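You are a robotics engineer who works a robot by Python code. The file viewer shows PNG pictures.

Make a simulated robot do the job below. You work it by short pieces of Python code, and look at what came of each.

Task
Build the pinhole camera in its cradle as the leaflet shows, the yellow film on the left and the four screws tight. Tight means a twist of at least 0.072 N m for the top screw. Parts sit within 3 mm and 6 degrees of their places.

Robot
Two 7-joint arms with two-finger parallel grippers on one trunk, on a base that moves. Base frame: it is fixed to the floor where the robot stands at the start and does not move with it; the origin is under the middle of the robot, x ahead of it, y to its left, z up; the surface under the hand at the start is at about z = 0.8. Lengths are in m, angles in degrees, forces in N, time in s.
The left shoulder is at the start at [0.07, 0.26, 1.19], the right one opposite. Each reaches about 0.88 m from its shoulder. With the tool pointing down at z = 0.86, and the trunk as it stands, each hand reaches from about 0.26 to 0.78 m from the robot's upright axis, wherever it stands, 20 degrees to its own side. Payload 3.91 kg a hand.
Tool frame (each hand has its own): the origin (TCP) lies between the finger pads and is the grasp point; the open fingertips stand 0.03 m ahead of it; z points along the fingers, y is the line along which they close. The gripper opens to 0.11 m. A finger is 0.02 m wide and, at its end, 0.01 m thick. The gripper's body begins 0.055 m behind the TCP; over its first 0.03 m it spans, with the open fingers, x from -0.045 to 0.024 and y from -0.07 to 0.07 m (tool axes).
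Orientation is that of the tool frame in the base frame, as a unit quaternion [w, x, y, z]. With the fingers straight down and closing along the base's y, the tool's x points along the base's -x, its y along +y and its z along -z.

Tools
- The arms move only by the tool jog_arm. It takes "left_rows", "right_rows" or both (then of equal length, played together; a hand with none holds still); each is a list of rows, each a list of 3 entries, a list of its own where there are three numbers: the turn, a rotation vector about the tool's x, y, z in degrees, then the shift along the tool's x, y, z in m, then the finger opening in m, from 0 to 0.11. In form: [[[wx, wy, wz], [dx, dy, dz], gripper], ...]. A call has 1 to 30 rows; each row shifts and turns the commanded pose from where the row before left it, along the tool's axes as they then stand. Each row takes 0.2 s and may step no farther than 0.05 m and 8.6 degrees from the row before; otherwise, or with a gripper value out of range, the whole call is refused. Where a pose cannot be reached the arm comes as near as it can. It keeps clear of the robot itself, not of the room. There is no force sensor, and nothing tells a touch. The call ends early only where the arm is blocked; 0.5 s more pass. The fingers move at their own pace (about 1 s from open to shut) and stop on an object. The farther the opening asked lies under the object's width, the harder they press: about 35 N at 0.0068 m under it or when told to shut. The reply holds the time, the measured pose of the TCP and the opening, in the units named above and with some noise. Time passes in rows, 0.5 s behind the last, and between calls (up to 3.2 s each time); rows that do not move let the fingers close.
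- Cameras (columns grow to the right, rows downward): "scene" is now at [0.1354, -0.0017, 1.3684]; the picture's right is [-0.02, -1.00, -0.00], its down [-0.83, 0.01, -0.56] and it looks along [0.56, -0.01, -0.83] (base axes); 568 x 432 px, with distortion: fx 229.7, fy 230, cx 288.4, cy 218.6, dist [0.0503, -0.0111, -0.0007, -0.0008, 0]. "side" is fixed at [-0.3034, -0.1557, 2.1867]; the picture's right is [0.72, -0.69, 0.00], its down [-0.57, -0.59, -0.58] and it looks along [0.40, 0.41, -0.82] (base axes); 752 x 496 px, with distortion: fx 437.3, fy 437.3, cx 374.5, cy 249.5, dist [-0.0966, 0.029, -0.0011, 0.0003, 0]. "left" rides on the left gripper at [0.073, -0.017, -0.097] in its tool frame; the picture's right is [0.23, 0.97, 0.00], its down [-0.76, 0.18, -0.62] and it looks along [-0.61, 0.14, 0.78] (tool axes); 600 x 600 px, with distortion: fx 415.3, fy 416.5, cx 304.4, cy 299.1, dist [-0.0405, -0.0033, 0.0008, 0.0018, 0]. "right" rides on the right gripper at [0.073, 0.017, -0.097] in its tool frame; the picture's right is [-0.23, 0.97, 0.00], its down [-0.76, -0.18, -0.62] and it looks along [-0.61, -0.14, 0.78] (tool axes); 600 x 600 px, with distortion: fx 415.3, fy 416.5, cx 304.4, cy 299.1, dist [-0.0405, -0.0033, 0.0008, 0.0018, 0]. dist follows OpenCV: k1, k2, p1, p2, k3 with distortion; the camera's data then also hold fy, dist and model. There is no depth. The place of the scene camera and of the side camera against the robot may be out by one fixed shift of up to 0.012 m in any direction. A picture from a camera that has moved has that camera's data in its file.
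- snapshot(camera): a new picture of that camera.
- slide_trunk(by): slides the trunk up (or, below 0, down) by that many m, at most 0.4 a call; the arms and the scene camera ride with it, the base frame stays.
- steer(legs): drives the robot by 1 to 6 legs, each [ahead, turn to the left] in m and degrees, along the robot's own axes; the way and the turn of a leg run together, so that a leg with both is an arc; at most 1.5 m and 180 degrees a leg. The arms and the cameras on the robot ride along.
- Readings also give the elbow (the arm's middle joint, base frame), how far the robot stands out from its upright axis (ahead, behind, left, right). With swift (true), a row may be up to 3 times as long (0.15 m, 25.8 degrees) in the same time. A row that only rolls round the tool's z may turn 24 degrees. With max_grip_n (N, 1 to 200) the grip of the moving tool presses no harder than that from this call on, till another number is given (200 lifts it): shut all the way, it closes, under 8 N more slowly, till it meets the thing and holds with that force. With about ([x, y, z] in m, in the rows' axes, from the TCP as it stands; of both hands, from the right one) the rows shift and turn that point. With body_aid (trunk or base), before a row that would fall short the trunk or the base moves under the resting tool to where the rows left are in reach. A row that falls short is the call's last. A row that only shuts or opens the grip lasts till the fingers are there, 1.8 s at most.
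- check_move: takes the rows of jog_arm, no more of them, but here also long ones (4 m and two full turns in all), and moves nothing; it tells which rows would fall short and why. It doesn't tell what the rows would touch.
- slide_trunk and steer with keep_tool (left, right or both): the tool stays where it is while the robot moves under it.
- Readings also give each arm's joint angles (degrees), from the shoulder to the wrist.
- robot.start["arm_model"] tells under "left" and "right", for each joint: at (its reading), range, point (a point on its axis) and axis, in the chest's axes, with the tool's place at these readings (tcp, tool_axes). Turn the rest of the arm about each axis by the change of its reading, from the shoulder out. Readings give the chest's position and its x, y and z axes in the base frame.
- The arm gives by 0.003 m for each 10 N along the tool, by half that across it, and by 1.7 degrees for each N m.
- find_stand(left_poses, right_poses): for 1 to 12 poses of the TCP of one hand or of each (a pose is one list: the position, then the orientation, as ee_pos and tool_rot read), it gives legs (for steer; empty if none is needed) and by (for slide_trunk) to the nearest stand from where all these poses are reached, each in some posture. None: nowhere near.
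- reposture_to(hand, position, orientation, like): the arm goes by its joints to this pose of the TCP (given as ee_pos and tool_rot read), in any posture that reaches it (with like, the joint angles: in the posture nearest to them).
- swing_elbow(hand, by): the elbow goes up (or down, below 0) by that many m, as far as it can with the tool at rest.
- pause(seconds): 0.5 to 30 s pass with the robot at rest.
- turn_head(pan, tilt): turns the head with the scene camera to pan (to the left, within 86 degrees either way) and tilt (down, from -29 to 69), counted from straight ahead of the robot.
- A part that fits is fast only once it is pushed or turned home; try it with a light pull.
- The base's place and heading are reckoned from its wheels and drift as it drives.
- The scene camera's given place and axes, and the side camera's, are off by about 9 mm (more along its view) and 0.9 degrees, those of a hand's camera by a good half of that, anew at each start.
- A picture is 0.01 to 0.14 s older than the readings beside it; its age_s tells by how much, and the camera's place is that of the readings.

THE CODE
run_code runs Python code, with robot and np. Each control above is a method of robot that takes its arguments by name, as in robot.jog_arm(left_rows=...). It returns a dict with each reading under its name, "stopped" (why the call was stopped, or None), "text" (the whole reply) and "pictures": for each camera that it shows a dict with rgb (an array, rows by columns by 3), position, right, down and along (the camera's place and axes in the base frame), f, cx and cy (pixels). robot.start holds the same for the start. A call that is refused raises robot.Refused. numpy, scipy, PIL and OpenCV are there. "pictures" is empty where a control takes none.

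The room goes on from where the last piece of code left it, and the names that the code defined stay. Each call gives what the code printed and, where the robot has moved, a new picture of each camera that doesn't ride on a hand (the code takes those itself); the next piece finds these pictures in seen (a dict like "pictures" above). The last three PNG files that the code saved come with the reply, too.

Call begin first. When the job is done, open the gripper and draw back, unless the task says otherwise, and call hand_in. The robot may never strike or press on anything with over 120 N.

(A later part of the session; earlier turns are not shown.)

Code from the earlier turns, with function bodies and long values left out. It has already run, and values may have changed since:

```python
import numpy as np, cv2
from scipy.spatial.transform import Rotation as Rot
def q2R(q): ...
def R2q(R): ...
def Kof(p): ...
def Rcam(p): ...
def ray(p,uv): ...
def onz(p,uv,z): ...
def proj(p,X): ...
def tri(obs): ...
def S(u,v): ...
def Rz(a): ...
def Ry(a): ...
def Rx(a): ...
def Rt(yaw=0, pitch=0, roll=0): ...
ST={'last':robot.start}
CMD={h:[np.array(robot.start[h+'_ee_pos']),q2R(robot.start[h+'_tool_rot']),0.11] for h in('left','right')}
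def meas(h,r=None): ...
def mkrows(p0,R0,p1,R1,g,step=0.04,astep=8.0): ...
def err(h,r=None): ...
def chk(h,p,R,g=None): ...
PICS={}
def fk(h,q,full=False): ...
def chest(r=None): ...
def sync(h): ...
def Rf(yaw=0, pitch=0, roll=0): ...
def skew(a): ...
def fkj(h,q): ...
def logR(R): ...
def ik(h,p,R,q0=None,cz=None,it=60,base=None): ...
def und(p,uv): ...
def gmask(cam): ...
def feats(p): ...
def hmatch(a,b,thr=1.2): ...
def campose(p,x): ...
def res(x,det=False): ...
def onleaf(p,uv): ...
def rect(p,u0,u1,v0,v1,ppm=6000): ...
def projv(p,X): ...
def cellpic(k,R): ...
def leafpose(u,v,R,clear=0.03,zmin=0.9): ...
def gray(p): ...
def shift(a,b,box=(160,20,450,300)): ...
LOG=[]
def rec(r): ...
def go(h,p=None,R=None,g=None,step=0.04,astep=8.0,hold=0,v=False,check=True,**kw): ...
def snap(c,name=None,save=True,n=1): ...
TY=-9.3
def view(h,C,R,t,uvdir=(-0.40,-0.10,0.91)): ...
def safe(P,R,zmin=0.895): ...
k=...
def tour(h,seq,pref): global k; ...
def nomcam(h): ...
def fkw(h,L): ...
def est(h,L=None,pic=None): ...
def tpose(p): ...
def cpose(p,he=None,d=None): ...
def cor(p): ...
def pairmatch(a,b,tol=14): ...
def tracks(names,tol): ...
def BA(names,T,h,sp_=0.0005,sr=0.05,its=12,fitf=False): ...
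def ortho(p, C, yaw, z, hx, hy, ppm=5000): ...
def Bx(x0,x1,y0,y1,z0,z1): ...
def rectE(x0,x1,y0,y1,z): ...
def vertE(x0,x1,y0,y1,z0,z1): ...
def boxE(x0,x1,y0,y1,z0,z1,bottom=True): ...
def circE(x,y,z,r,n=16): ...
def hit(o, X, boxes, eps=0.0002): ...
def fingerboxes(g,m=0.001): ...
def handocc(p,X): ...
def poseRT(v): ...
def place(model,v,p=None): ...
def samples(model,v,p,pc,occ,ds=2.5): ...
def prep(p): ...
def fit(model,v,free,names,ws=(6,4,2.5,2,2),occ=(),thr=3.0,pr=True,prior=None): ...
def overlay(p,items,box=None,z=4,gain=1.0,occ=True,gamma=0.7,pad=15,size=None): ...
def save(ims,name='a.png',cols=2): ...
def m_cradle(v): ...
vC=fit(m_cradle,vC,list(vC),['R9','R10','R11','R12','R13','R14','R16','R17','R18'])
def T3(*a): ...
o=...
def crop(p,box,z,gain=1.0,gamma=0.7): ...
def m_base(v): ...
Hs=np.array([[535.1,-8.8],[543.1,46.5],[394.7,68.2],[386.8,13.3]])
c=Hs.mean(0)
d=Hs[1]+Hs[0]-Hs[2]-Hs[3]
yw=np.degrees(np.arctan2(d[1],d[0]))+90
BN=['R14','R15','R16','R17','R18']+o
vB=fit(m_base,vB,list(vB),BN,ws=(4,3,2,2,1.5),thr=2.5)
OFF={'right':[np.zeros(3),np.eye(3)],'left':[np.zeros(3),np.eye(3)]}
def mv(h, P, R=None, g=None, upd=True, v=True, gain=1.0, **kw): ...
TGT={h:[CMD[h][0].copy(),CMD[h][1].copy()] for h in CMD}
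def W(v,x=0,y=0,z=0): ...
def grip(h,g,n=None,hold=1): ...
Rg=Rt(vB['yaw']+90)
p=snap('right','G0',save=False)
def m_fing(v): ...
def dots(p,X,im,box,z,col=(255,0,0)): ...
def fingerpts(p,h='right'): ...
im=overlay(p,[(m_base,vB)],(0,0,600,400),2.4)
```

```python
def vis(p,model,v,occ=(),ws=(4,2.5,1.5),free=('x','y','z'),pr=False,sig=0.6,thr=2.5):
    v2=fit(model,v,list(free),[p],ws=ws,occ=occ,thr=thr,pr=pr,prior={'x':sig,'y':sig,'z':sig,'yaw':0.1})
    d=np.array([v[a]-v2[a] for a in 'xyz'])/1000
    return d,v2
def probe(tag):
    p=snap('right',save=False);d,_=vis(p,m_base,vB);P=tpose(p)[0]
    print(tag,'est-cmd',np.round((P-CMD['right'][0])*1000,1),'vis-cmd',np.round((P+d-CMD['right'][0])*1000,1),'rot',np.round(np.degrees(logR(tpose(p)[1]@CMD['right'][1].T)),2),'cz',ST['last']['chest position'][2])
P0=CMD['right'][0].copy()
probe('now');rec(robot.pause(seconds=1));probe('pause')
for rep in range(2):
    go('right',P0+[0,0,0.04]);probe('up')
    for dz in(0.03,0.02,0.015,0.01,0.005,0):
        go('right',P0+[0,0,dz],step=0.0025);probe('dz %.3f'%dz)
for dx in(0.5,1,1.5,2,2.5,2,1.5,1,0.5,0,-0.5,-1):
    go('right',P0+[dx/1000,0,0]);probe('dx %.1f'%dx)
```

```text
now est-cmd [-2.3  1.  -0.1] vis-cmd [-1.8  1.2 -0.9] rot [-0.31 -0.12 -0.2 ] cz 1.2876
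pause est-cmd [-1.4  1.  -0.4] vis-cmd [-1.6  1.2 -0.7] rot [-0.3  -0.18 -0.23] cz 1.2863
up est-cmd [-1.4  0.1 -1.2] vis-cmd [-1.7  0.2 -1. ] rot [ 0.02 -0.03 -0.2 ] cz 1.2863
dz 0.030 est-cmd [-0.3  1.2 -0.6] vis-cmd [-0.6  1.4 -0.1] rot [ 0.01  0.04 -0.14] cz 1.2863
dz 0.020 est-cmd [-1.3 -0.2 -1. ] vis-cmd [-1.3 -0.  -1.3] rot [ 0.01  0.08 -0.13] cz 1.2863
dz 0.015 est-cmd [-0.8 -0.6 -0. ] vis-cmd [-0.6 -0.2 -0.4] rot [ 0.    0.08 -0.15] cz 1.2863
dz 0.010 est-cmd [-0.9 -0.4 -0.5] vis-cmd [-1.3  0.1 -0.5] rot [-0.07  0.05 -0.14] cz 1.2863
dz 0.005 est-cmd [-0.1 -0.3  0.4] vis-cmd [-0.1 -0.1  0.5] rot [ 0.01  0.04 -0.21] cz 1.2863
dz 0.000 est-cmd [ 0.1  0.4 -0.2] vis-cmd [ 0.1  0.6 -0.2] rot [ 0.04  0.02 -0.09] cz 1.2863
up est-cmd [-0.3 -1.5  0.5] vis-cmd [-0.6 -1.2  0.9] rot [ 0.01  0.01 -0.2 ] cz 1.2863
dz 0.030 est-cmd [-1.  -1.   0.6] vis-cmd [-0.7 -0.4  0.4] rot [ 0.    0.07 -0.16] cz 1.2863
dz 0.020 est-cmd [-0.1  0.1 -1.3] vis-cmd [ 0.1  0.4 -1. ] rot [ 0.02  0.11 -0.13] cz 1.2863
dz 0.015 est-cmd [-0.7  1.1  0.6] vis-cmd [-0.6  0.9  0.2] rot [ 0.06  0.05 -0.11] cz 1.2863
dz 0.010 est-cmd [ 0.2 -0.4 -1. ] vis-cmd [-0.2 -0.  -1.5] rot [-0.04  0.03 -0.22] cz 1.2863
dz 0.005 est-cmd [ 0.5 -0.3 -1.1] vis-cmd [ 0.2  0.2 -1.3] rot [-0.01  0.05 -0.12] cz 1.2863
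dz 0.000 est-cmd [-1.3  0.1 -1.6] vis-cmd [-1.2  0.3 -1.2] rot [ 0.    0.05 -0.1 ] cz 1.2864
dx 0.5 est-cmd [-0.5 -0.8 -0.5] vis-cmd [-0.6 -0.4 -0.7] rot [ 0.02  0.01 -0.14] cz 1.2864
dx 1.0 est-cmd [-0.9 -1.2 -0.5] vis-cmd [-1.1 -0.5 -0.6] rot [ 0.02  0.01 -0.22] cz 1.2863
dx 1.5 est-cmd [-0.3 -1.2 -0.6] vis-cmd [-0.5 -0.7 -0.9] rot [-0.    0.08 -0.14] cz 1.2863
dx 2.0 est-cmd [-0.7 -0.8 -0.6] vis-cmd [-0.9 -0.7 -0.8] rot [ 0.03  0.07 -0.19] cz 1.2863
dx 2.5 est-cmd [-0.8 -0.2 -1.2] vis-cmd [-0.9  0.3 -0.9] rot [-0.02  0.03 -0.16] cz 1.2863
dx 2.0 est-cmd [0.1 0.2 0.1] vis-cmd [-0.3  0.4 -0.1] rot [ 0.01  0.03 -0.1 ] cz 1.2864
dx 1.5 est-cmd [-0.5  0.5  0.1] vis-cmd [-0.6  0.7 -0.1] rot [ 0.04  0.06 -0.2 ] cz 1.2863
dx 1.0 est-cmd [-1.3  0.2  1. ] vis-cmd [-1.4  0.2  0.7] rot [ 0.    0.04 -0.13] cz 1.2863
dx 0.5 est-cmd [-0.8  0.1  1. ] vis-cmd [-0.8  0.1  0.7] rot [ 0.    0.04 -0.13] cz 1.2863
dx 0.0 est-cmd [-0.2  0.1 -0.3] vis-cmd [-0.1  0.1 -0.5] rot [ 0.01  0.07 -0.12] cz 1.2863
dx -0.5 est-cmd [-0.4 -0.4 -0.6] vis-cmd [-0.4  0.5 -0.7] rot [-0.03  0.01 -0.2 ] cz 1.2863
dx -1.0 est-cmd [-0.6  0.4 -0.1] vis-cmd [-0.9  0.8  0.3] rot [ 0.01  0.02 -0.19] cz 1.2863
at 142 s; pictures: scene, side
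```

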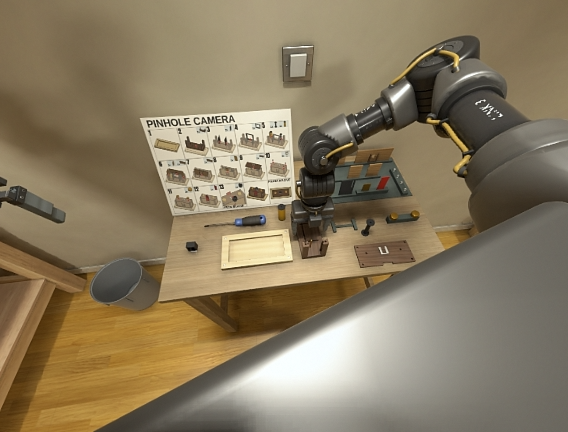

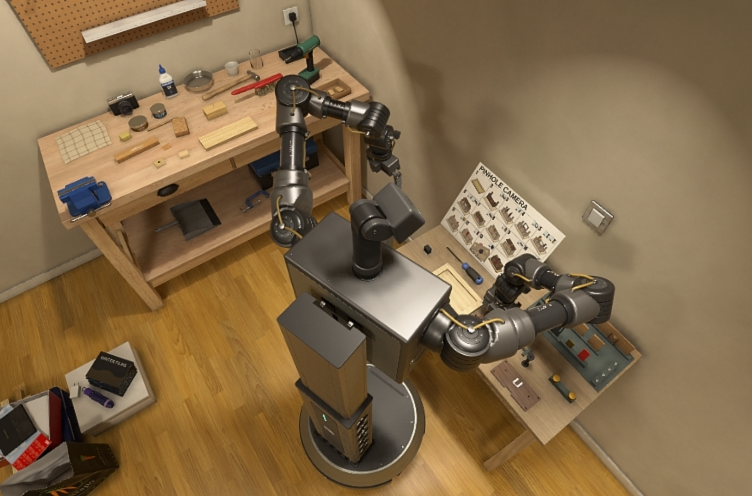

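```python
OFF['right']=[np.array([-0.6,0.1,-0.4])/1000+0,cv2.Rodrigues(np.radians([0,0.05,-0.15]))[0]]
def mv(h,P,R=None,g=None,gain=0.0,v=True,**kw):
    R=TGT[h][1] if R is None else R; P=TGT[h][0] if P is None else np.array(P,float)
    go(h,P-OFF[h][0],OFF[h][1].T@R,g,**kw);TGT[h]=[P,R]
    p,Re=est(h);e=p-P;er=logR(Re@R.T)
    if gain:
        OFF[h][0]=OFF[h][0]+e*np.array([gain,gain,0.4*gain]);OFF[h][1]=cv2.Rodrigues(er*gain)[0]@OFF[h][1]
    if v: print(h,'tgt',np.round(P*1000,1),'err',np.round(e*1000,1),np.round(np.degrees(er),2),'open',ST['last'][h+'_opening'])
    return e
mv('right',W(vB,0,0,30),step=0.004,gain=.3);mv('right',W(vB,0,0,22.5),step=0.002)
grip('right',0.0,40,hold=2)
print(np.round((est('right')[0]-TGT['right'][0])*1000,1))
def tohand(v,h='right',P=None,R=None):
    if P is None: P,R=est(h)
    t,Ro=poseRT(v);t2=R.T@(t-P);e=Rot.from_matrix(R.T@Ro).as_euler('ZYX',degrees=True)
    v=dict(v);v.update(x=t2[0]*1000,y=t2[1]*1000,z=t2[2]*1000,yaw=e[0],ry=e[1],rx=e[2],inhand=True,_hand=(lambda p,h=h: tpose(p) if p['cam']==h else est(h,LOG[p['li']])))
    return v
vBh=tohand(vB)
mv('right',W(vB,0,0,32),step=0.003)
p=snap('right','G1',save=False,n=2);vBh=fit(m_base,vBh,['x','y','z','yaw','rx','ry'],[p],ws=(5,3,2,1.5),thr=2.5)
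mv('right',W(vB,0,0,112),step=0.015)
p=snap('right','G2',save=False,n=2);vBh=fit(m_base,vBh,['x','y','z','yaw','rx','ry'],[p],ws=(5,3,2,1.5),thr=2.5)
save(overlay(p,[(m_base,vBh)],(0,0,600,400),2))
```

```text
right tgt [465.1  29.8 845.5] err [-0.1  0.5  0.1] [ 0.16  0.16 -0.05] open 0.0859
right tgt [465.1  29.8 838. ] err [-0.   0.7  0.2] [-0.04 -0.32  0.04] open 0.0859
opening 0.0711 
[0.1 1.1 0.1]
right tgt [465.1  29.8 847.5] err [ 0.5 -0.7 -0.4] [-0.11 -0.31  0.02] open 0.0711
x=-0.55(0.02) y=0.07(0.03) z=22.78(0.05) yaw=-90.01(0.03) rx=-179.72(0.03) ry=0.04(0.03) | n 763 med 0.20
right tgt [465.1  29.8 927.5] err [-0.8 -0.3 -0.1] [-0.14 -0.31  0.06] open 0.0711
x=-0.57(0.03) y=0.03(0.03) z=22.85(0.06) yaw=-90.00(0.03) rx=-179.71(0.03) ry=0.04(0.03) | n 768 med 0.22
at 149 s; pictures: scene, side, a.png
```

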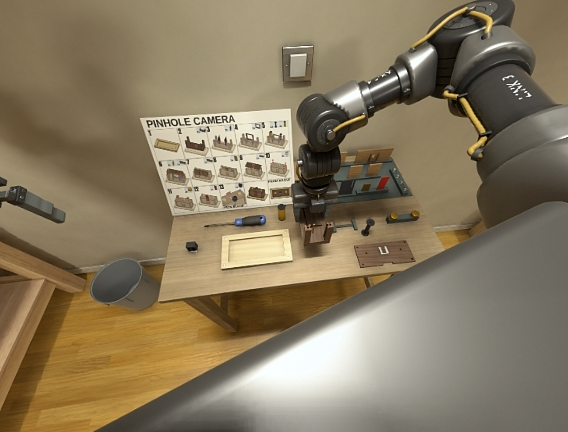

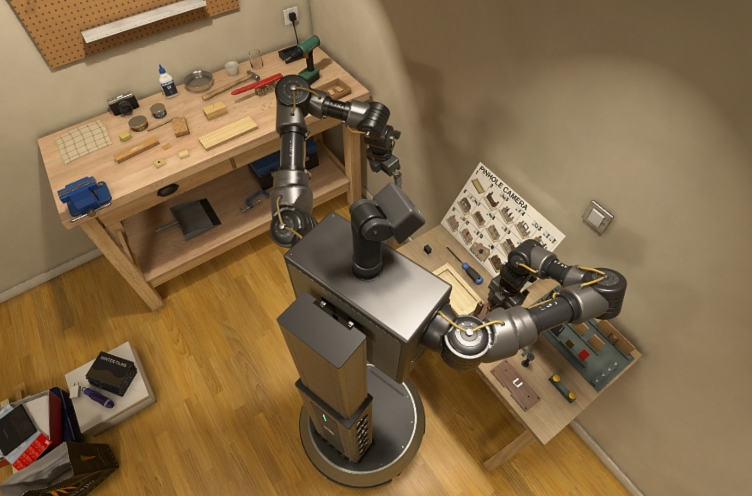

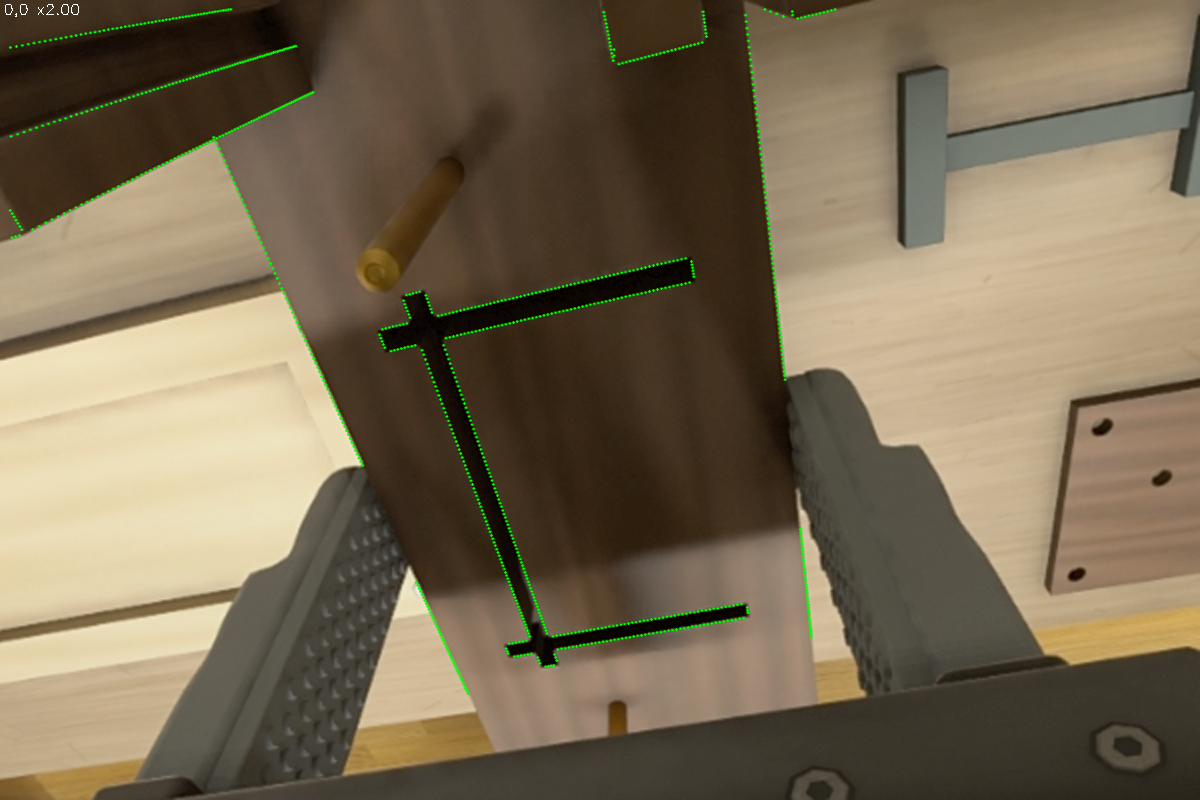

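```python
def handfor(vh,t,Ro):
    ti,Ri=poseRT(vh);R=Ro@Ri.T;return np.array(t)-R@ti,R
RC=Rz(vC['yaw'])
mv('right',*handfor(vBh,W(vC,0,-30,100),RC),step=0.02,astep=6)
mv('right',*handfor(vBh,W(vC,0,0,45),RC),step=0.015,gain=.3)
mv('right',*handfor(vBh,W(vC,0,0,24),RC),step=0.004,gain=.3)
def rel(p,mh,vh,mf,vf,target,occ=(),free=('x','y','z','yaw'),pr=False,**kw):
    # pose of the held part in the fixture's frame (mm, deg) minus target
    d,v2=vis(p,mf,vf,occ=[(mh,vh)]+list(occ),free=free,pr=pr,**kw)
    _,_,t,R=place(mh,vh,p);tf,Rf_=poseRT(v2)
    return Rf_.T@(t-tf)*1000-np.array(target),np.degrees(logR(Rf_.T@R)),v2
p=snap('right','G3',save=False,n=2);vBh=fit(m_base,vBh,['x','y','z','yaw','rx','ry'],[p],ws=(3,2,1.5),thr=2.5)
e,a,v2=rel(p,m_base,vBh,m_cradle,vC,(0,0,8),pr=True);print(e,a)
save(overlay(p,[(m_base,vBh),(m_cradle,v2)],(0,0,600,400),2))
```

```text
right tgt [454.4 171.2 938.4] err [-0.4 -1.6 -0.6] [ 0.05 -0.12  0.04] open 0.0711
right tgt [459.4 200.8 883.4] err [ 1.2 -0.3  2.3] [-0.07 -0.09  0.17] open 0.0711
right tgt [459.4 200.8 862.4] err [-0.5  1.7  0.7] [ 0.01 -0.08  0.14] open 0.0711
x=-0.54(0.03) y=0.06(0.03) z=22.79(0.07) yaw=-89.99(0.03) rx=-179.74(0.03) ry=-0.05(0.03) | n 748 med 0.31
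x=459.20(0.11) y=201.25(0.59) z=816.62(0.09) yaw=-9.45(0.05) | n 151 med 0.08
[-0.414   1.5984 15.6757] [-0.0159  0.0031  0.1235]
at 155 s; pictures: scene, side, a.png
```

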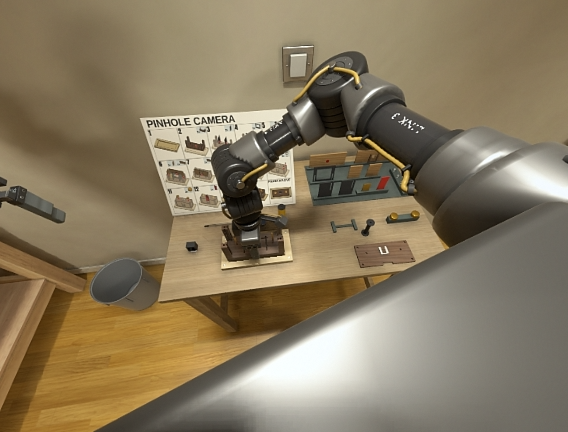

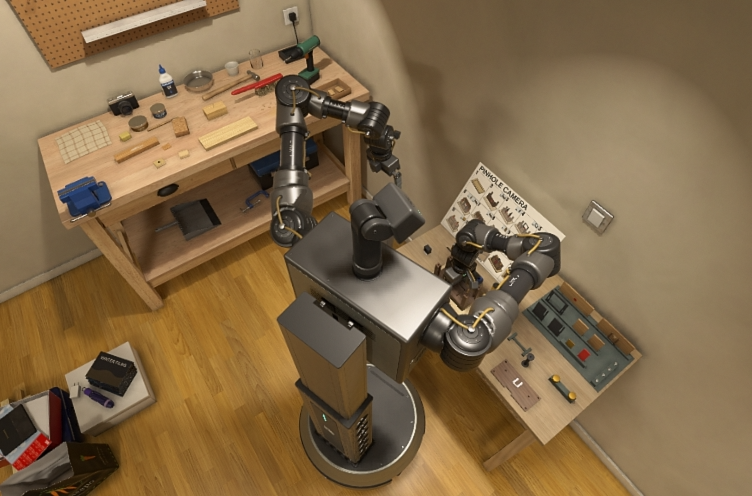

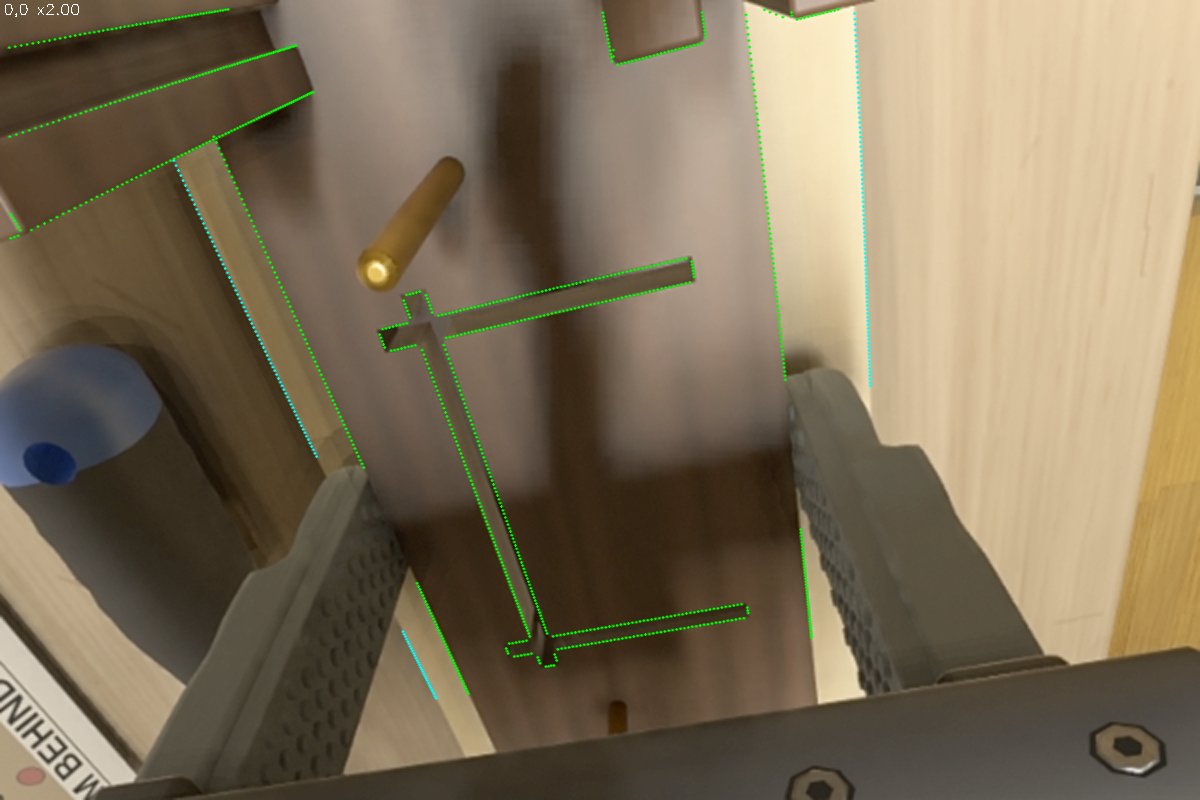

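```python
def nudge(h,d,rv=None,step=0.002,**kw):
    R=CMD[h][1] if rv is None else cv2.Rodrigues(np.radians(np.array(rv,float)))[0]@CMD[h][1]
    go(h,CMD[h][0]+np.array(d,float)/1000,R,step=step,check=False,**kw)
    TGT[h]=[CMD[h][0]+OFF[h][0],OFF[h][1]@CMD[h][1]]
def relest(vh,vf,target,h='right',p=None):
    P,R=est(h) if p is None else tpose(p);ti,Ri=poseRT(vh);tf,Rf_=poseRT(vf)
    return Rf_.T@(P+R@ti-tf)*1000-np.array(target),np.degrees(logR(Rf_.T@R@Ri))
def defl(h='right'): return np.round(RC.T@(est(h)[0]-CMD[h][0]-OFF[h][0])*1000,1)
nudge('right',RC@[0.3,-1.2,-4])
for hz in (10,8.5,6,3.5,1):
    p=snap('right',save=False);e,a=relest(vBh,vC,(0,0,8),p=p);print(np.round(e,1),np.round(a,2),defl())
    if e[2]>9 and hz==10 or hz==8.5: c=-0.7*e[:2]
    else: c=np.zeros(2)
    if hz<6 and e[2]>7.2: print('not entering');break
    nudge('right',RC@[c[0],c[1],max(hz-e[2],-3)])
p=snap('right','G4',save=False,n=2);print(relest(vBh,vC,(0,0,8),p=p),defl())
vBh=fit(m_base,vBh,['x','y','z','yaw','rx','ry'],[p],ws=(3,2,1.5),thr=2.5)
e,a,v2=rel(p,m_base,vBh,m_cradle,vC,(0,0,8),pr=True);print(e,a)
```

```text
[-0.2 -0.2 13.2] [ 0.02 -0.    0.14] [-0.5  0.5  1.6]
[ 0.2 -0.   9.4] [-0.01  0.03  0.11] [0.1 0.5 0.7]
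[ 0.4 -0.9  9.2] [-0.02 -0.02  0.11] [ 0.3 -0.3  1.4]
[-0.3 -1.1  6.6] [-0.38  0.04  0.16] [-0.2 -0.3  2. ]
[-0.3 -1.4  4.7] [-0.44 -0.06  0.19] [-0.3 -0.6  3.1]
(array([-0.201 , -0.5714,  3.9254]), array([-0.1698, -0.0569,  0.2007])) [-0.1 -0.1  4.5]
x=-0.86(0.04) y=0.01(0.03) z=22.08(0.09) yaw=-89.89(0.05) rx=-180.62(0.07) ry=-0.26(0.04) | n 516 med 0.38
x=459.68(0.11) y=201.17(0.59) z=815.42(0.08) yaw=-9.42(0.06) | n 131 med 0.07
[-0.4437 -0.2534  4.721 ] [-1.0568  0.1525  0.0849]
at 160 s; pictures: scene, side
```

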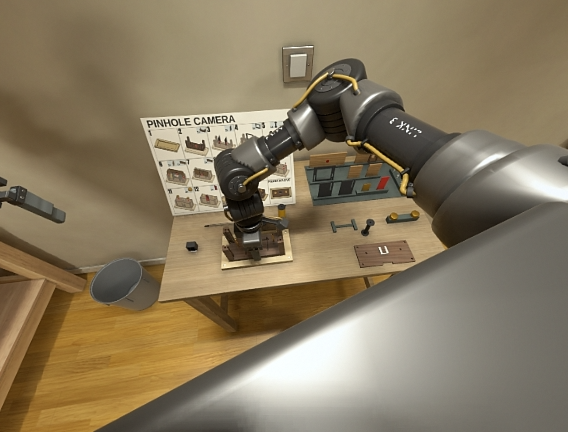

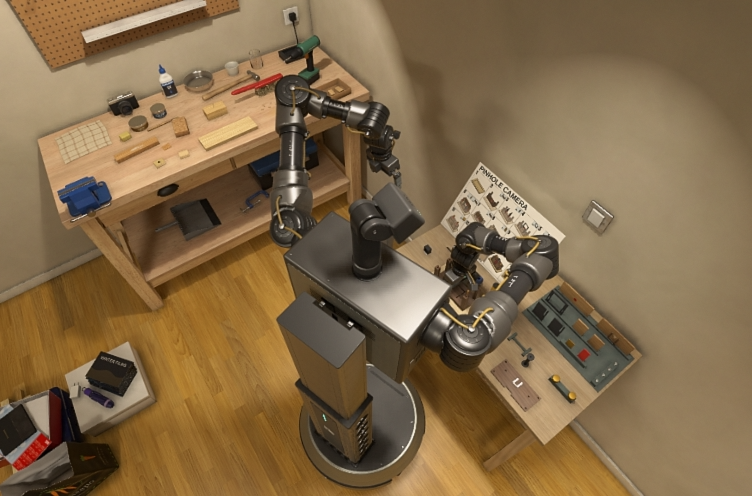

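```python
def status(mh,vh,mf,vf,target,fr=('x','y','z','yaw','rx','ry'),name='cur',occ=(),**kw):
    p=snap('right',name,save=False,n=2);vh=fit(mh,vh,list(fr),[p],ws=(4,2.5,1.5),thr=2.5,pr=False)
    e,a,v2=rel(p,mh,vh,mf,vf,target,occ=occ,**kw);print('rel',np.round(e,2),np.round(a,2),'defl',defl(),'inhand',[round(vh[k_],2) for k_ in('x','y','z','yaw','rx','ry')]);return vh,e,a,v2
nudge('right',RC@[0,0,3.5]);vBh,e,a,v2=status(m_base,vBh,m_cradle,vC,(0,0,8))
nudge('right',RC@[0.2,1.2,0]);vBh,e,a,v2=status(m_base,vBh,m_cradle,vC,(0,0,8))
nudge('right',RC@[0,0,-2]);vBh,e,a,v2=status(m_base,vBh,m_cradle,vC,(0,0,8))
nudge('right',RC@[0,0,-2]);vBh,e,a,v2=status(m_base,vBh,m_cradle,vC,(0,0,8))
```

```text
rel [-0.47 -0.74  4.11] [-2.55  0.04  0.22] defl [ 0.  -0.5  0.8] inhand [-0.73, 0.06, 22.67, -90.03, -182.13, -0.12]
rel [-0.38 -0.56  3.93] [-2.73 -0.    0.24] defl [-0.1 -1.6  0.9] inhand [-0.85, 0.08, 22.84, -90.09, -182.31, -0.08]
rel [ 0.05 -0.55  3.88] [-2.76 -0.03  0.16] defl [ 0.  -1.4  2.4] inhand [-0.85, 0.08, 22.84, -90.1, -182.32, -0.08]
rel [ 0.13 -0.01  3.85] [-2.76 -0.06  0.16] defl [ 0.6 -0.8  5.3] inhand [-0.85, 0.08, 22.84, -90.1, -182.32, -0.08]
at 161 s; pictures: scene, side
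```

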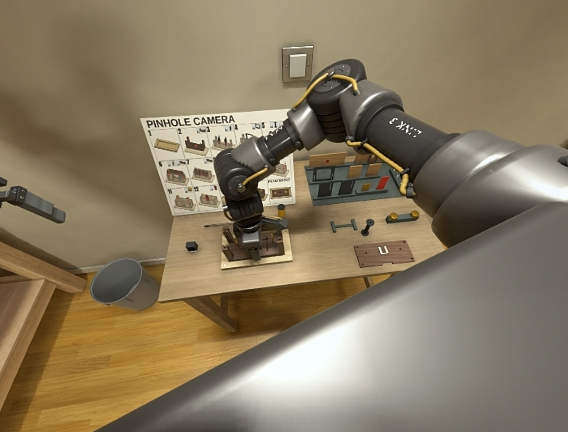

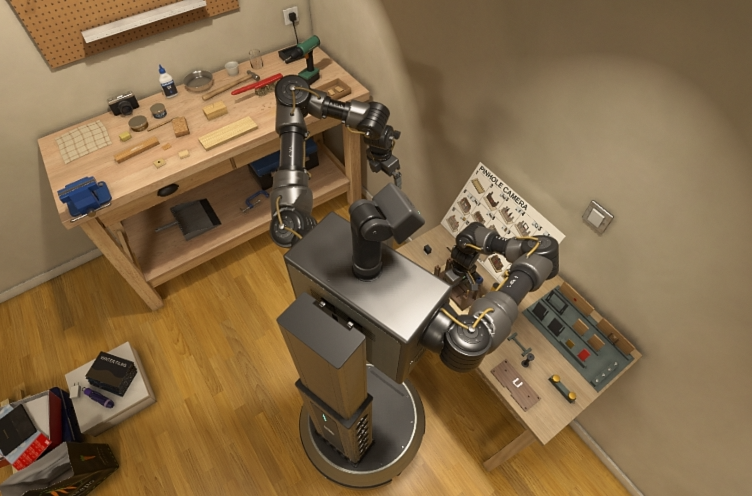

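```python
nudge('right',RC@[0,0,7]);vBh,e,a,v2=status(m_base,vBh,m_cradle,vC,(0,0,8))
nudge('right',RC@[-e[0]*0.7,0.6-e[1],0]);vBh,e,a,v2=status(m_base,vBh,m_cradle,vC,(0,0,8))
nudge('right',RC@[0,0,-2]);vBh,e,a,v2=status(m_base,vBh,m_cradle,vC,(0,0,8))
nudge('right',RC@[0,0,-2]);vBh,e,a,v2=status(m_base,vBh,m_cradle,vC,(0,0,8))
```

```text
rel [0.1  0.73 5.04] [-2.63  0.07  0.21] defl [-0.2  0.  -0. ] inhand [-0.85, 0.07, 22.83, -90.1, -182.32, -0.08]
rel [0.41 0.2  5.04] [-2.67  0.07  0.18] defl [-0.1 -0.4 -0.2] inhand [-0.84, 0.09, 22.82, -90.1, -182.32, -0.08]
rel [-0.37  0.81  3.52] [-2.46 -0.03  0.22] defl [-0.3 -0.2  0.1] inhand [-0.84, 0.07, 22.82, -90.09, -182.27, -0.07]
rel [-0.12  0.93  2.89] [-2.07 -0.01  0.25] defl [-0.3 -0.1  0.9] inhand [-0.84, 0.07, 22.83, -90.08, -182.21, -0.08]
at 164 s; pictures: scene, side
```

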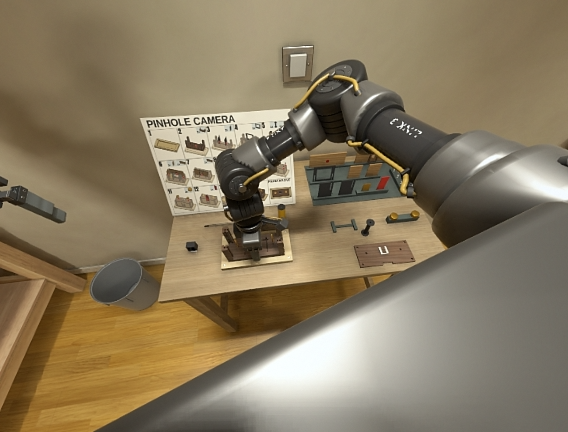

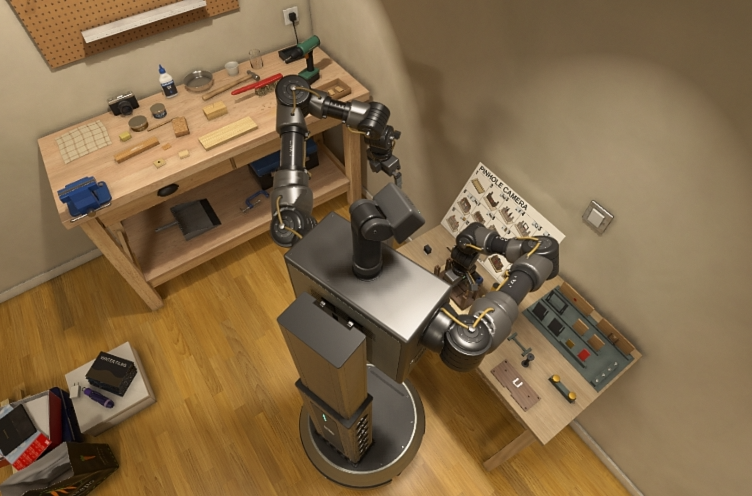

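```python
nudge('right',RC@[0,-0.3,-1.5],RC@[1.0,0,-0.1]);vBh,e,a,v2=status(m_base,vBh,m_cradle,vC,(0,0,8))
nudge('right',RC@[0,-0.3,-1.5],RC@[0.9,0,-0.1]);vBh,e,a,v2=status(m_base,vBh,m_cradle,vC,(0,0,8))
if e[2]<0.9 and abs(a[0])<0.7:
    grip('right',0.086)
    mv('right',W(vC,0,0,70),Rt(vC['yaw']+90),step=0.01)
    mv('right',W(vC,0,0,130),g=0.11)
    CC=W(vC,0,0,20)
    o=tour('right',[(CC,Rt(80.5),0.235),(W(vC,0,30,30),Rt(80.5),0.225),(CC,Rt(125),0.235),(CC,Rt(170.5),0.235),(CC,Rt(215),0.235)],'R')
    vB.update(x=vC['x'],y=vC['y'],z=vC['z']+8,yaw=vC['yaw'],rx=0,ry=0)
    vB=fit(m_base,vB,['x','y','z','yaw','rx','ry'],o,thr=2.5)
    vC2=fit(m_cradle,vC,['x','y','z','yaw'],o,occ=[(m_base,vB)])
    save([overlay(n,[(m_base,vB),(m_cradle,vC)],(0,0,600,400),1.3) for n in(o[0],o[3])])
```

```text
rel [-0.32  0.46  0.92] [-0.65 -0.03 -0.06] defl [-0.8 -0.5  0.9] inhand [-0.81, 0.07, 22.78, -90.08, -181.71, -0.08]
rel [-0.15  0.45  0.05] [-0.01  0.14 -0.14] defl [-0.8 -0.2  1. ] inhand [-0.72, 0.07, 22.66, -90.01, -181.55, -0.14]
opening 0.0861 
right tgt [459.4 201.2 885.5] err [ 0.2  0.5 -0.1] [0.12 0.19 0.  ] open 0.0864
right tgt [459.4 201.2 945.5] err [ 0.3 -0.3  1.7] [ 0.11  0.18 -0.02] open 0.1098
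['R25', 'R26', 'R27', 'R28', 'R29']
x=459.04(0.02) y=201.52(0.02) z=823.58(0.04) yaw=-9.39(0.01) rx=0.06(0.02) ry=0.02(0.02) | n 6003 med 0.37
x=459.23(0.02) y=201.12(0.03) z=815.56(0.06) yaw=-9.39(0.02) | n 2652 med 0.17
at 176 s; pictures: scene, side, R28.png, R29.png, a.png
```

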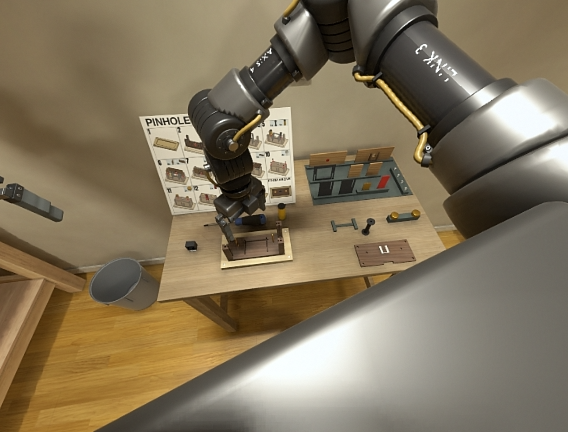

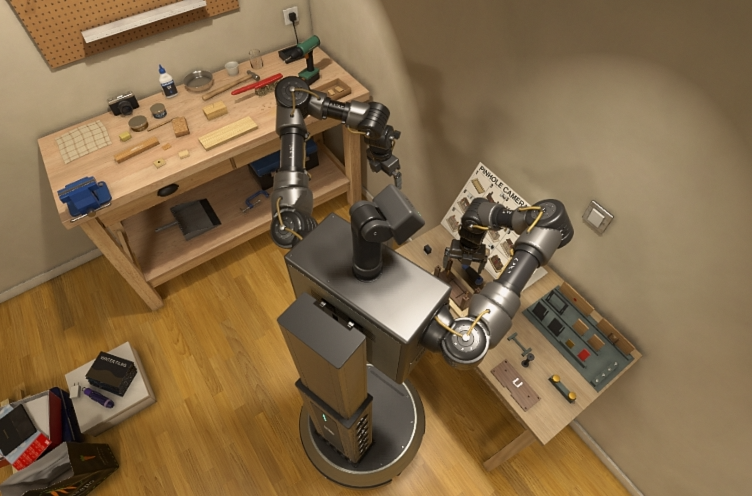

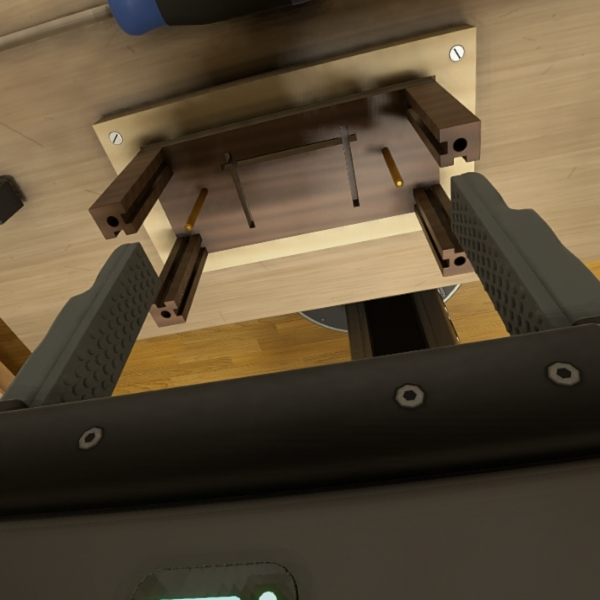

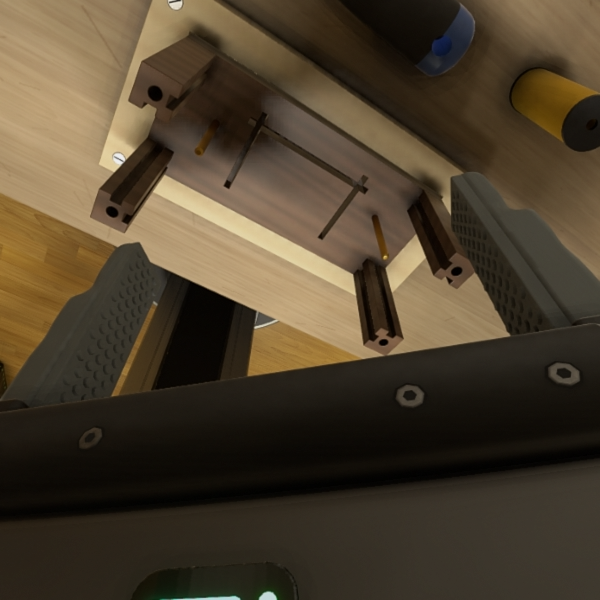

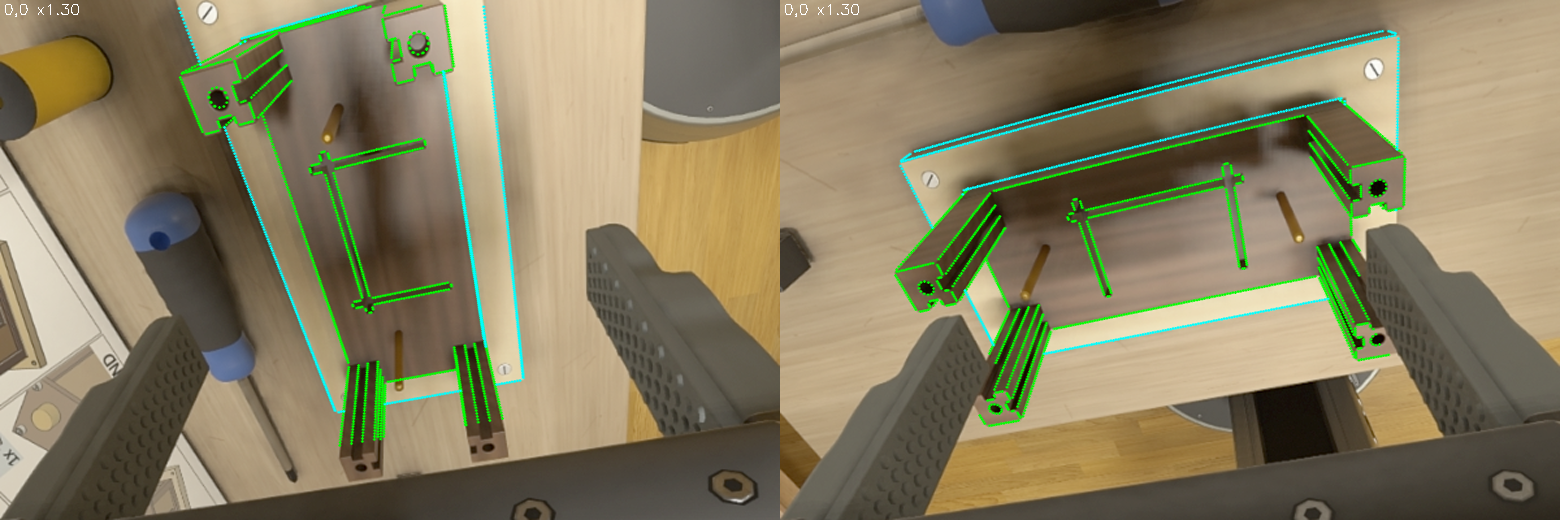

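```python
vB['rx']=vB['ry']=0;vC.update(x=459.3,y=201.17,yaw=-9.41)
def tour(h,seq,pref,sv=False):
    global k
    out=[]
    for C,R,t in seq:
        P=view(h,C,R,t)
        if not safe(P,R,0.905): print('unsafe',P); continue
        try: mv(h,P,R,hold=1,v=False)
        except RuntimeError as e: print(e); continue
        snap(h,pref+'%d'%k,n=2,save=sv);out.append(pref+'%d'%k);k+=1
    print(out);return out
mv('right',[0.5,0.05,1.0],Rf(TY,20),v=False)
o=tour('right',[((0.57,-0.10,0.84),Rf(TY,65),0.22),((0.55,-0.24,0.84),Rf(TY,65),0.22),((0.56,-0.12,0.84),Rf(TY,25),0.22),((0.56,-0.09,0.84),Rt(81),0.22),((0.56,-0.24,0.84),Rt(81),0.22),((0.56,-0.28,0.84),Rt(171),0.22),((0.57,-0.13,0.84),Rt(171),0.22)],'R')
save([PICS[n]['rgb'][:380] for n in o[:4]],'a.png');save([PICS[n]['rgb'][:380] for n in o[4:]],'b.png')
```

```text
unsafe [ 0.4821 -0.0908  0.8982]
unsafe [ 0.4621 -0.2308  0.8982]
['R30', 'R31', 'R32', 'R33', 'R34']
at 189 s; pictures: scene, side, a.png, b.png
```

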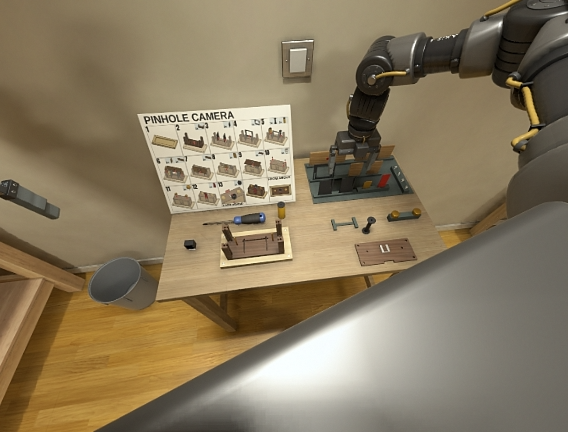

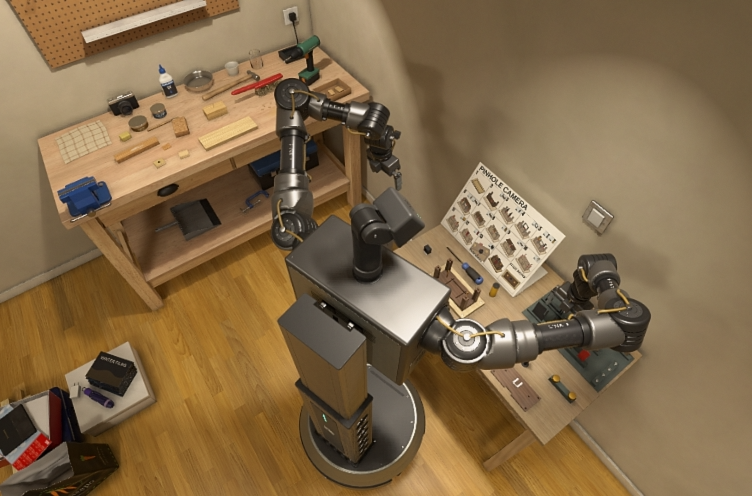

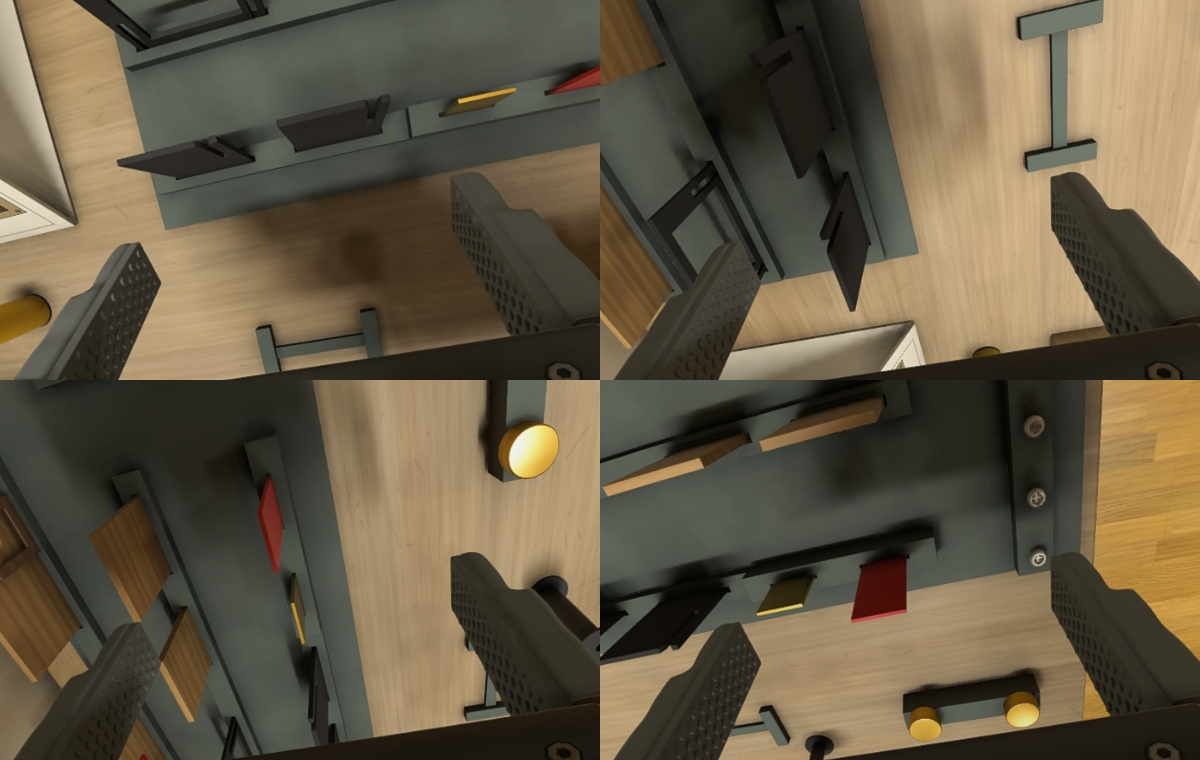

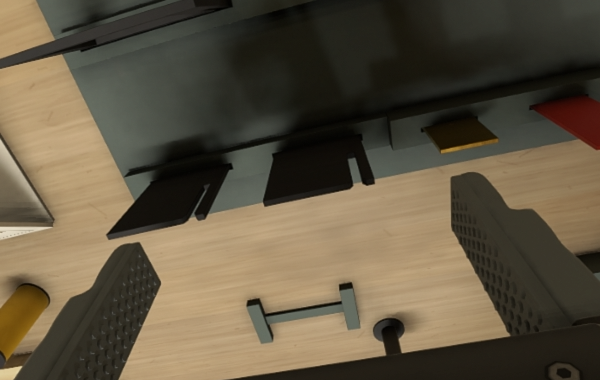

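```python
o2=tour('right',[((0.60,-0.08,0.86),Rf(TY,55),0.22),((0.57,-0.24,0.86),Rf(TY,55),0.22),((0.67,-0.26,0.85),Rf(TY,55),0.2),((0.68,-0.09,0.85),Rf(TY,55),0.2)],'R')
save([crop(n,(0,0,600,340),1.3,1.2) for n in o2],'a.png')
print('D1',T3('R30',(118,161),'R34',(108,237),'R31',(253,308)),'D2',T3('R30',(278,123),'R34',(264,204),'R31',(202,176)),T3('R30',(388,98),'R34',(374,182),'R31',(152,54)))
```

```text
right hand would fall short: row 7 (row 7: the arm can't take that pose from this posture; short by 0.009 m and 5.0 degrees; another posture of the arm reaches the last pose; with body_aid the robot looks for a place from which the rows are in reach)
would fall short
unsafe [ 0.604  -0.2523  0.9056]
unsafe [ 0.614  -0.0823  0.9056]
['R35']
D1 (array([598.1, -51.7, 878.9]), np.float64(1.6)) D2 (array([ 585.4, -125.2,  879. ]), np.float64(1.3)) (array([ 577.9, -171.6,  880.1]), np.float64(0.7))
at 191 s; pictures: scene, side, a.png
```

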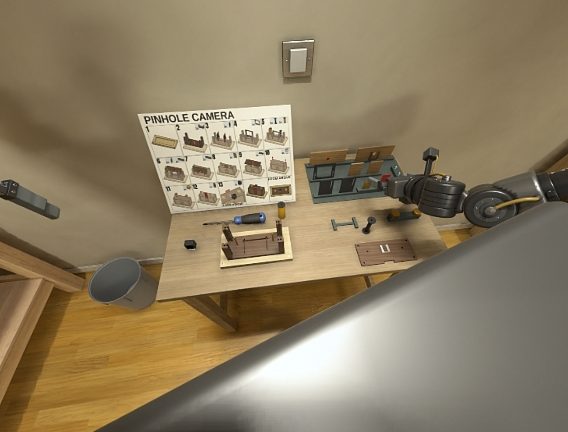

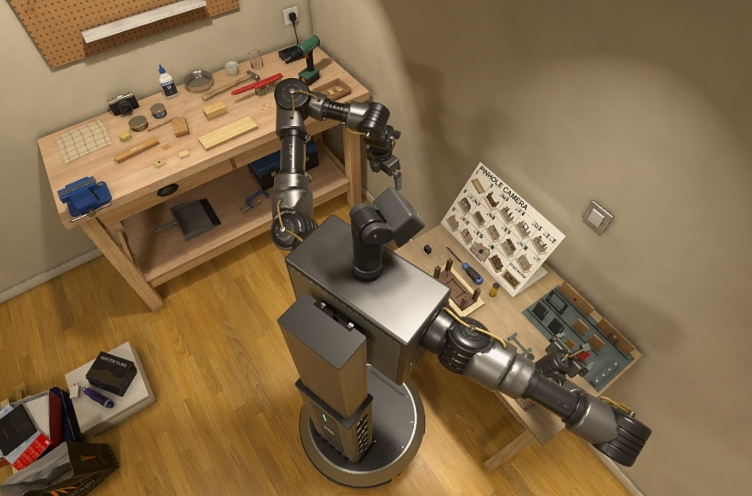

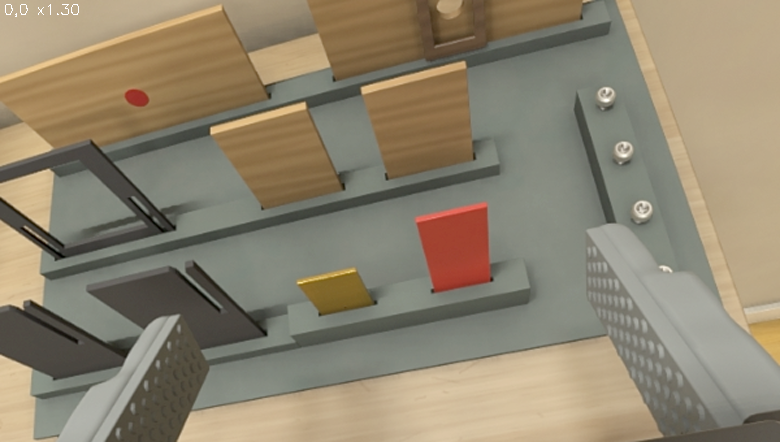

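```python
def prismE(poly,t,closed=True):
    E=[];n=len(poly)
    for i in range(n if closed else n-1):
        (a,b),(c,d)=poly[i],poly[(i+1)%n]
        E+=[((s_*t,a,b),(s_*t,c,d)) for s_ in(-1,1)]
    return E+[((-t,a,b),(t,a,b)) for a,b in poly]
def m_div(v):
    w,t,H,sy,sw,sd=v['w']/2,v['t']/2,v['H'],v['sy'],v['sw']/2,v['sd']
    poly=[(w,-H),(w,0),(sy+sw,0),(sy+sw,-sd),(sy-sw,-sd),(sy-sw,0),(-w,0),(-w,-H)]
    return prismE(poly,t),[Bx(-t,t,sy+sw,w,-H,0),Bx(-t,t,-w,sy-sw,-H,0),Bx(-t,t,-w,w,-H,-sd)]
def m_plate(v):
    w,t,H=v['w']/2,v['t']/2,v['H']
    return prismE([(w,-H),(w,0),(-w,0),(-w,-H)],t),[Bx(-t,t,-w,w,-H,0)]
def m_mask(v):
    w,t,H,sy,sw,sd,ww,w0,w1=v['w']/2,v['t']/2,v['H'],v['sy'],v['sw']/2,v['sd'],v['ww']/2,v['w0'],v['w1']
    poly=[(w,-H),(w,0),(-w,0),(-w,-H),(-sy-sw,-H),(-sy-sw,-sd),(-sy+sw,-sd),(-sy+sw,-H),(sy-sw,-H),(sy-sw,-sd),(sy+sw,-sd),(sy+sw,-H)]
    B=[Bx(-t,t,-w,w,-w0,0),Bx(-t,t,-sy+sw,sy-sw,-H,-w1)]
    for s_ in(-1,1): B+=[Bx(-t,t,s_*ww,s_*w,-sd,0),Bx(-t,t,s_*ww,s_*(sy-sw),-H,0),Bx(-t,t,s_*(sy+sw),s_*w,-H,0)]
    return prismE(poly,t)+prismE([(ww,-w0),(-ww,-w0),(-ww,-w1),(ww,-w1)],t),B
print('rack',T3('R35',(229,265),'R30',(411,137)),T3('R35',(406,220),'R33',(338,184)),T3('R35',(383,122),'R1',(380,108)))
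print('mask',T3('R3',(213,215),'R0',(0,0))[0]*0,T3('R3',(351,186),'R35',(70,109),'R1',(95,123)))
print('side',T3('R35',(164,101),'R2',(189,241),'R1',(182,111)),T3('R35',(235,80),'R2',(263,225),'R1',(248,94)),T3('R35',(280,69),'R2',(309,215),'R1',(290,84)),T3('R35',(359,49),'R2',(392,200),'R1',(363,67)))
print('back',T3('R3',(206,111),'R2',(0,174)),T3('R3',(441,54),'R2',(190,123),'R35',(171,6)),'front',T3('R2',(255,105),'R3',(517,35)),onz(cor(PICS['R2']),(497,49),0.874))
print('brass',T3('R35',(231,216),'R1',(254,224),'R30',(457,99)),T3('R35',(275,208),'R1',(291,215),'R30',(515,89)),'red',T3('R35',(321,169),'R1',(334,201)),T3('R35',(374,158),'R1',(378,192)))
vD1=dict(x=598.1-23.5*.163,y=-51.7-23.5*.987,z=879.5,yaw=-9.4,w=48,t=3,H=64,sy=-17,sw=3.6,sd=32)
vD2=dict(vD1,x=581.7,y=-148.4)
TN=['R0','R1','R2','R3','R30','R31','R32','R33','R34','R35']
vD1=fit(m_div,vD1,['x','y','z','yaw','rx','ry','w','t','sy','sw','sd','H'] if 0 else ['x','y','z','yaw','w','t','sy','sw','sd','H'],TN,thr=2,ws=(4,3,2,1.5))
vD2=fit(m_div,vD2,['x','y','z','yaw','w','t','sy','sw','sd','H'],TN,thr=2,ws=(4,3,2,1.5))
save([overlay(n,[(m_div,vD2),(m_div,vD1)],b,3,1.5) for n,b in(('R35',(0,170,240,320)),('R34',(100,120,390,250)))])
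```

```text
rack (array([ 563.7, -187. ,  808.9]), np.float64(1.9)) (array([ 545.1, -299.1,  821.4]), np.float64(1.3)) (array([ 621.9, -312.3,  811.1]), np.float64(0.3))
mask [ 0. -0.  0.] (array([ 661.2, -134.2,  877. ]), np.float64(0.5))
side (array([ 649.8, -187.7,  866.6]), np.float64(0.6)) (array([ 641.8, -231.6,  868.5]), np.float64(0.4)) (array([ 637.9, -257.6,  867.6]), np.float64(1.0)) (array([ 629.3, -301.4,  868.8]), np.float64(0.6))
back (array([746.6, -69.4, 866.7]), np.float64(0.1)) (array([ 721.4, -206.9,  868.7]), np.float64(1.0)) front (array([ 715. , -248.1,  869.8]), np.float64(0.5)) [ 0.6883 -0.3817  0.874 ]
brass (array([ 569.6, -205. ,  851.9]), np.float64(1.3)) (array([ 565. , -230.2,  852.2]), np.float64(0.7)) red (array([ 559.6, -259.2,  879. ]), np.float64(0.1)) (array([ 555.6, -284.2,  878.4]), np.float64(0.7))
x=594.39(0.04) y=-73.74(0.17) z=879.34(0.10) yaw=-9.64(0.11) w=49.35(0.35) t=2.81(0.06) sy=-17.00(0.20) sw=3.32(0.21) sd=32.69(0.69) H=65.44(0.61) | n 808 med 0.42
x=581.93(0.03) y=-148.43(0.07) z=879.49(0.09) yaw=-9.55(0.11) w=48.08(0.14) t=2.83(0.05) sy=-16.78(0.09) sw=3.93(0.11) sd=31.42(0.68) H=65.23(0.58) | n 1059 med 0.52
at 191 s; pictures: a.png
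```

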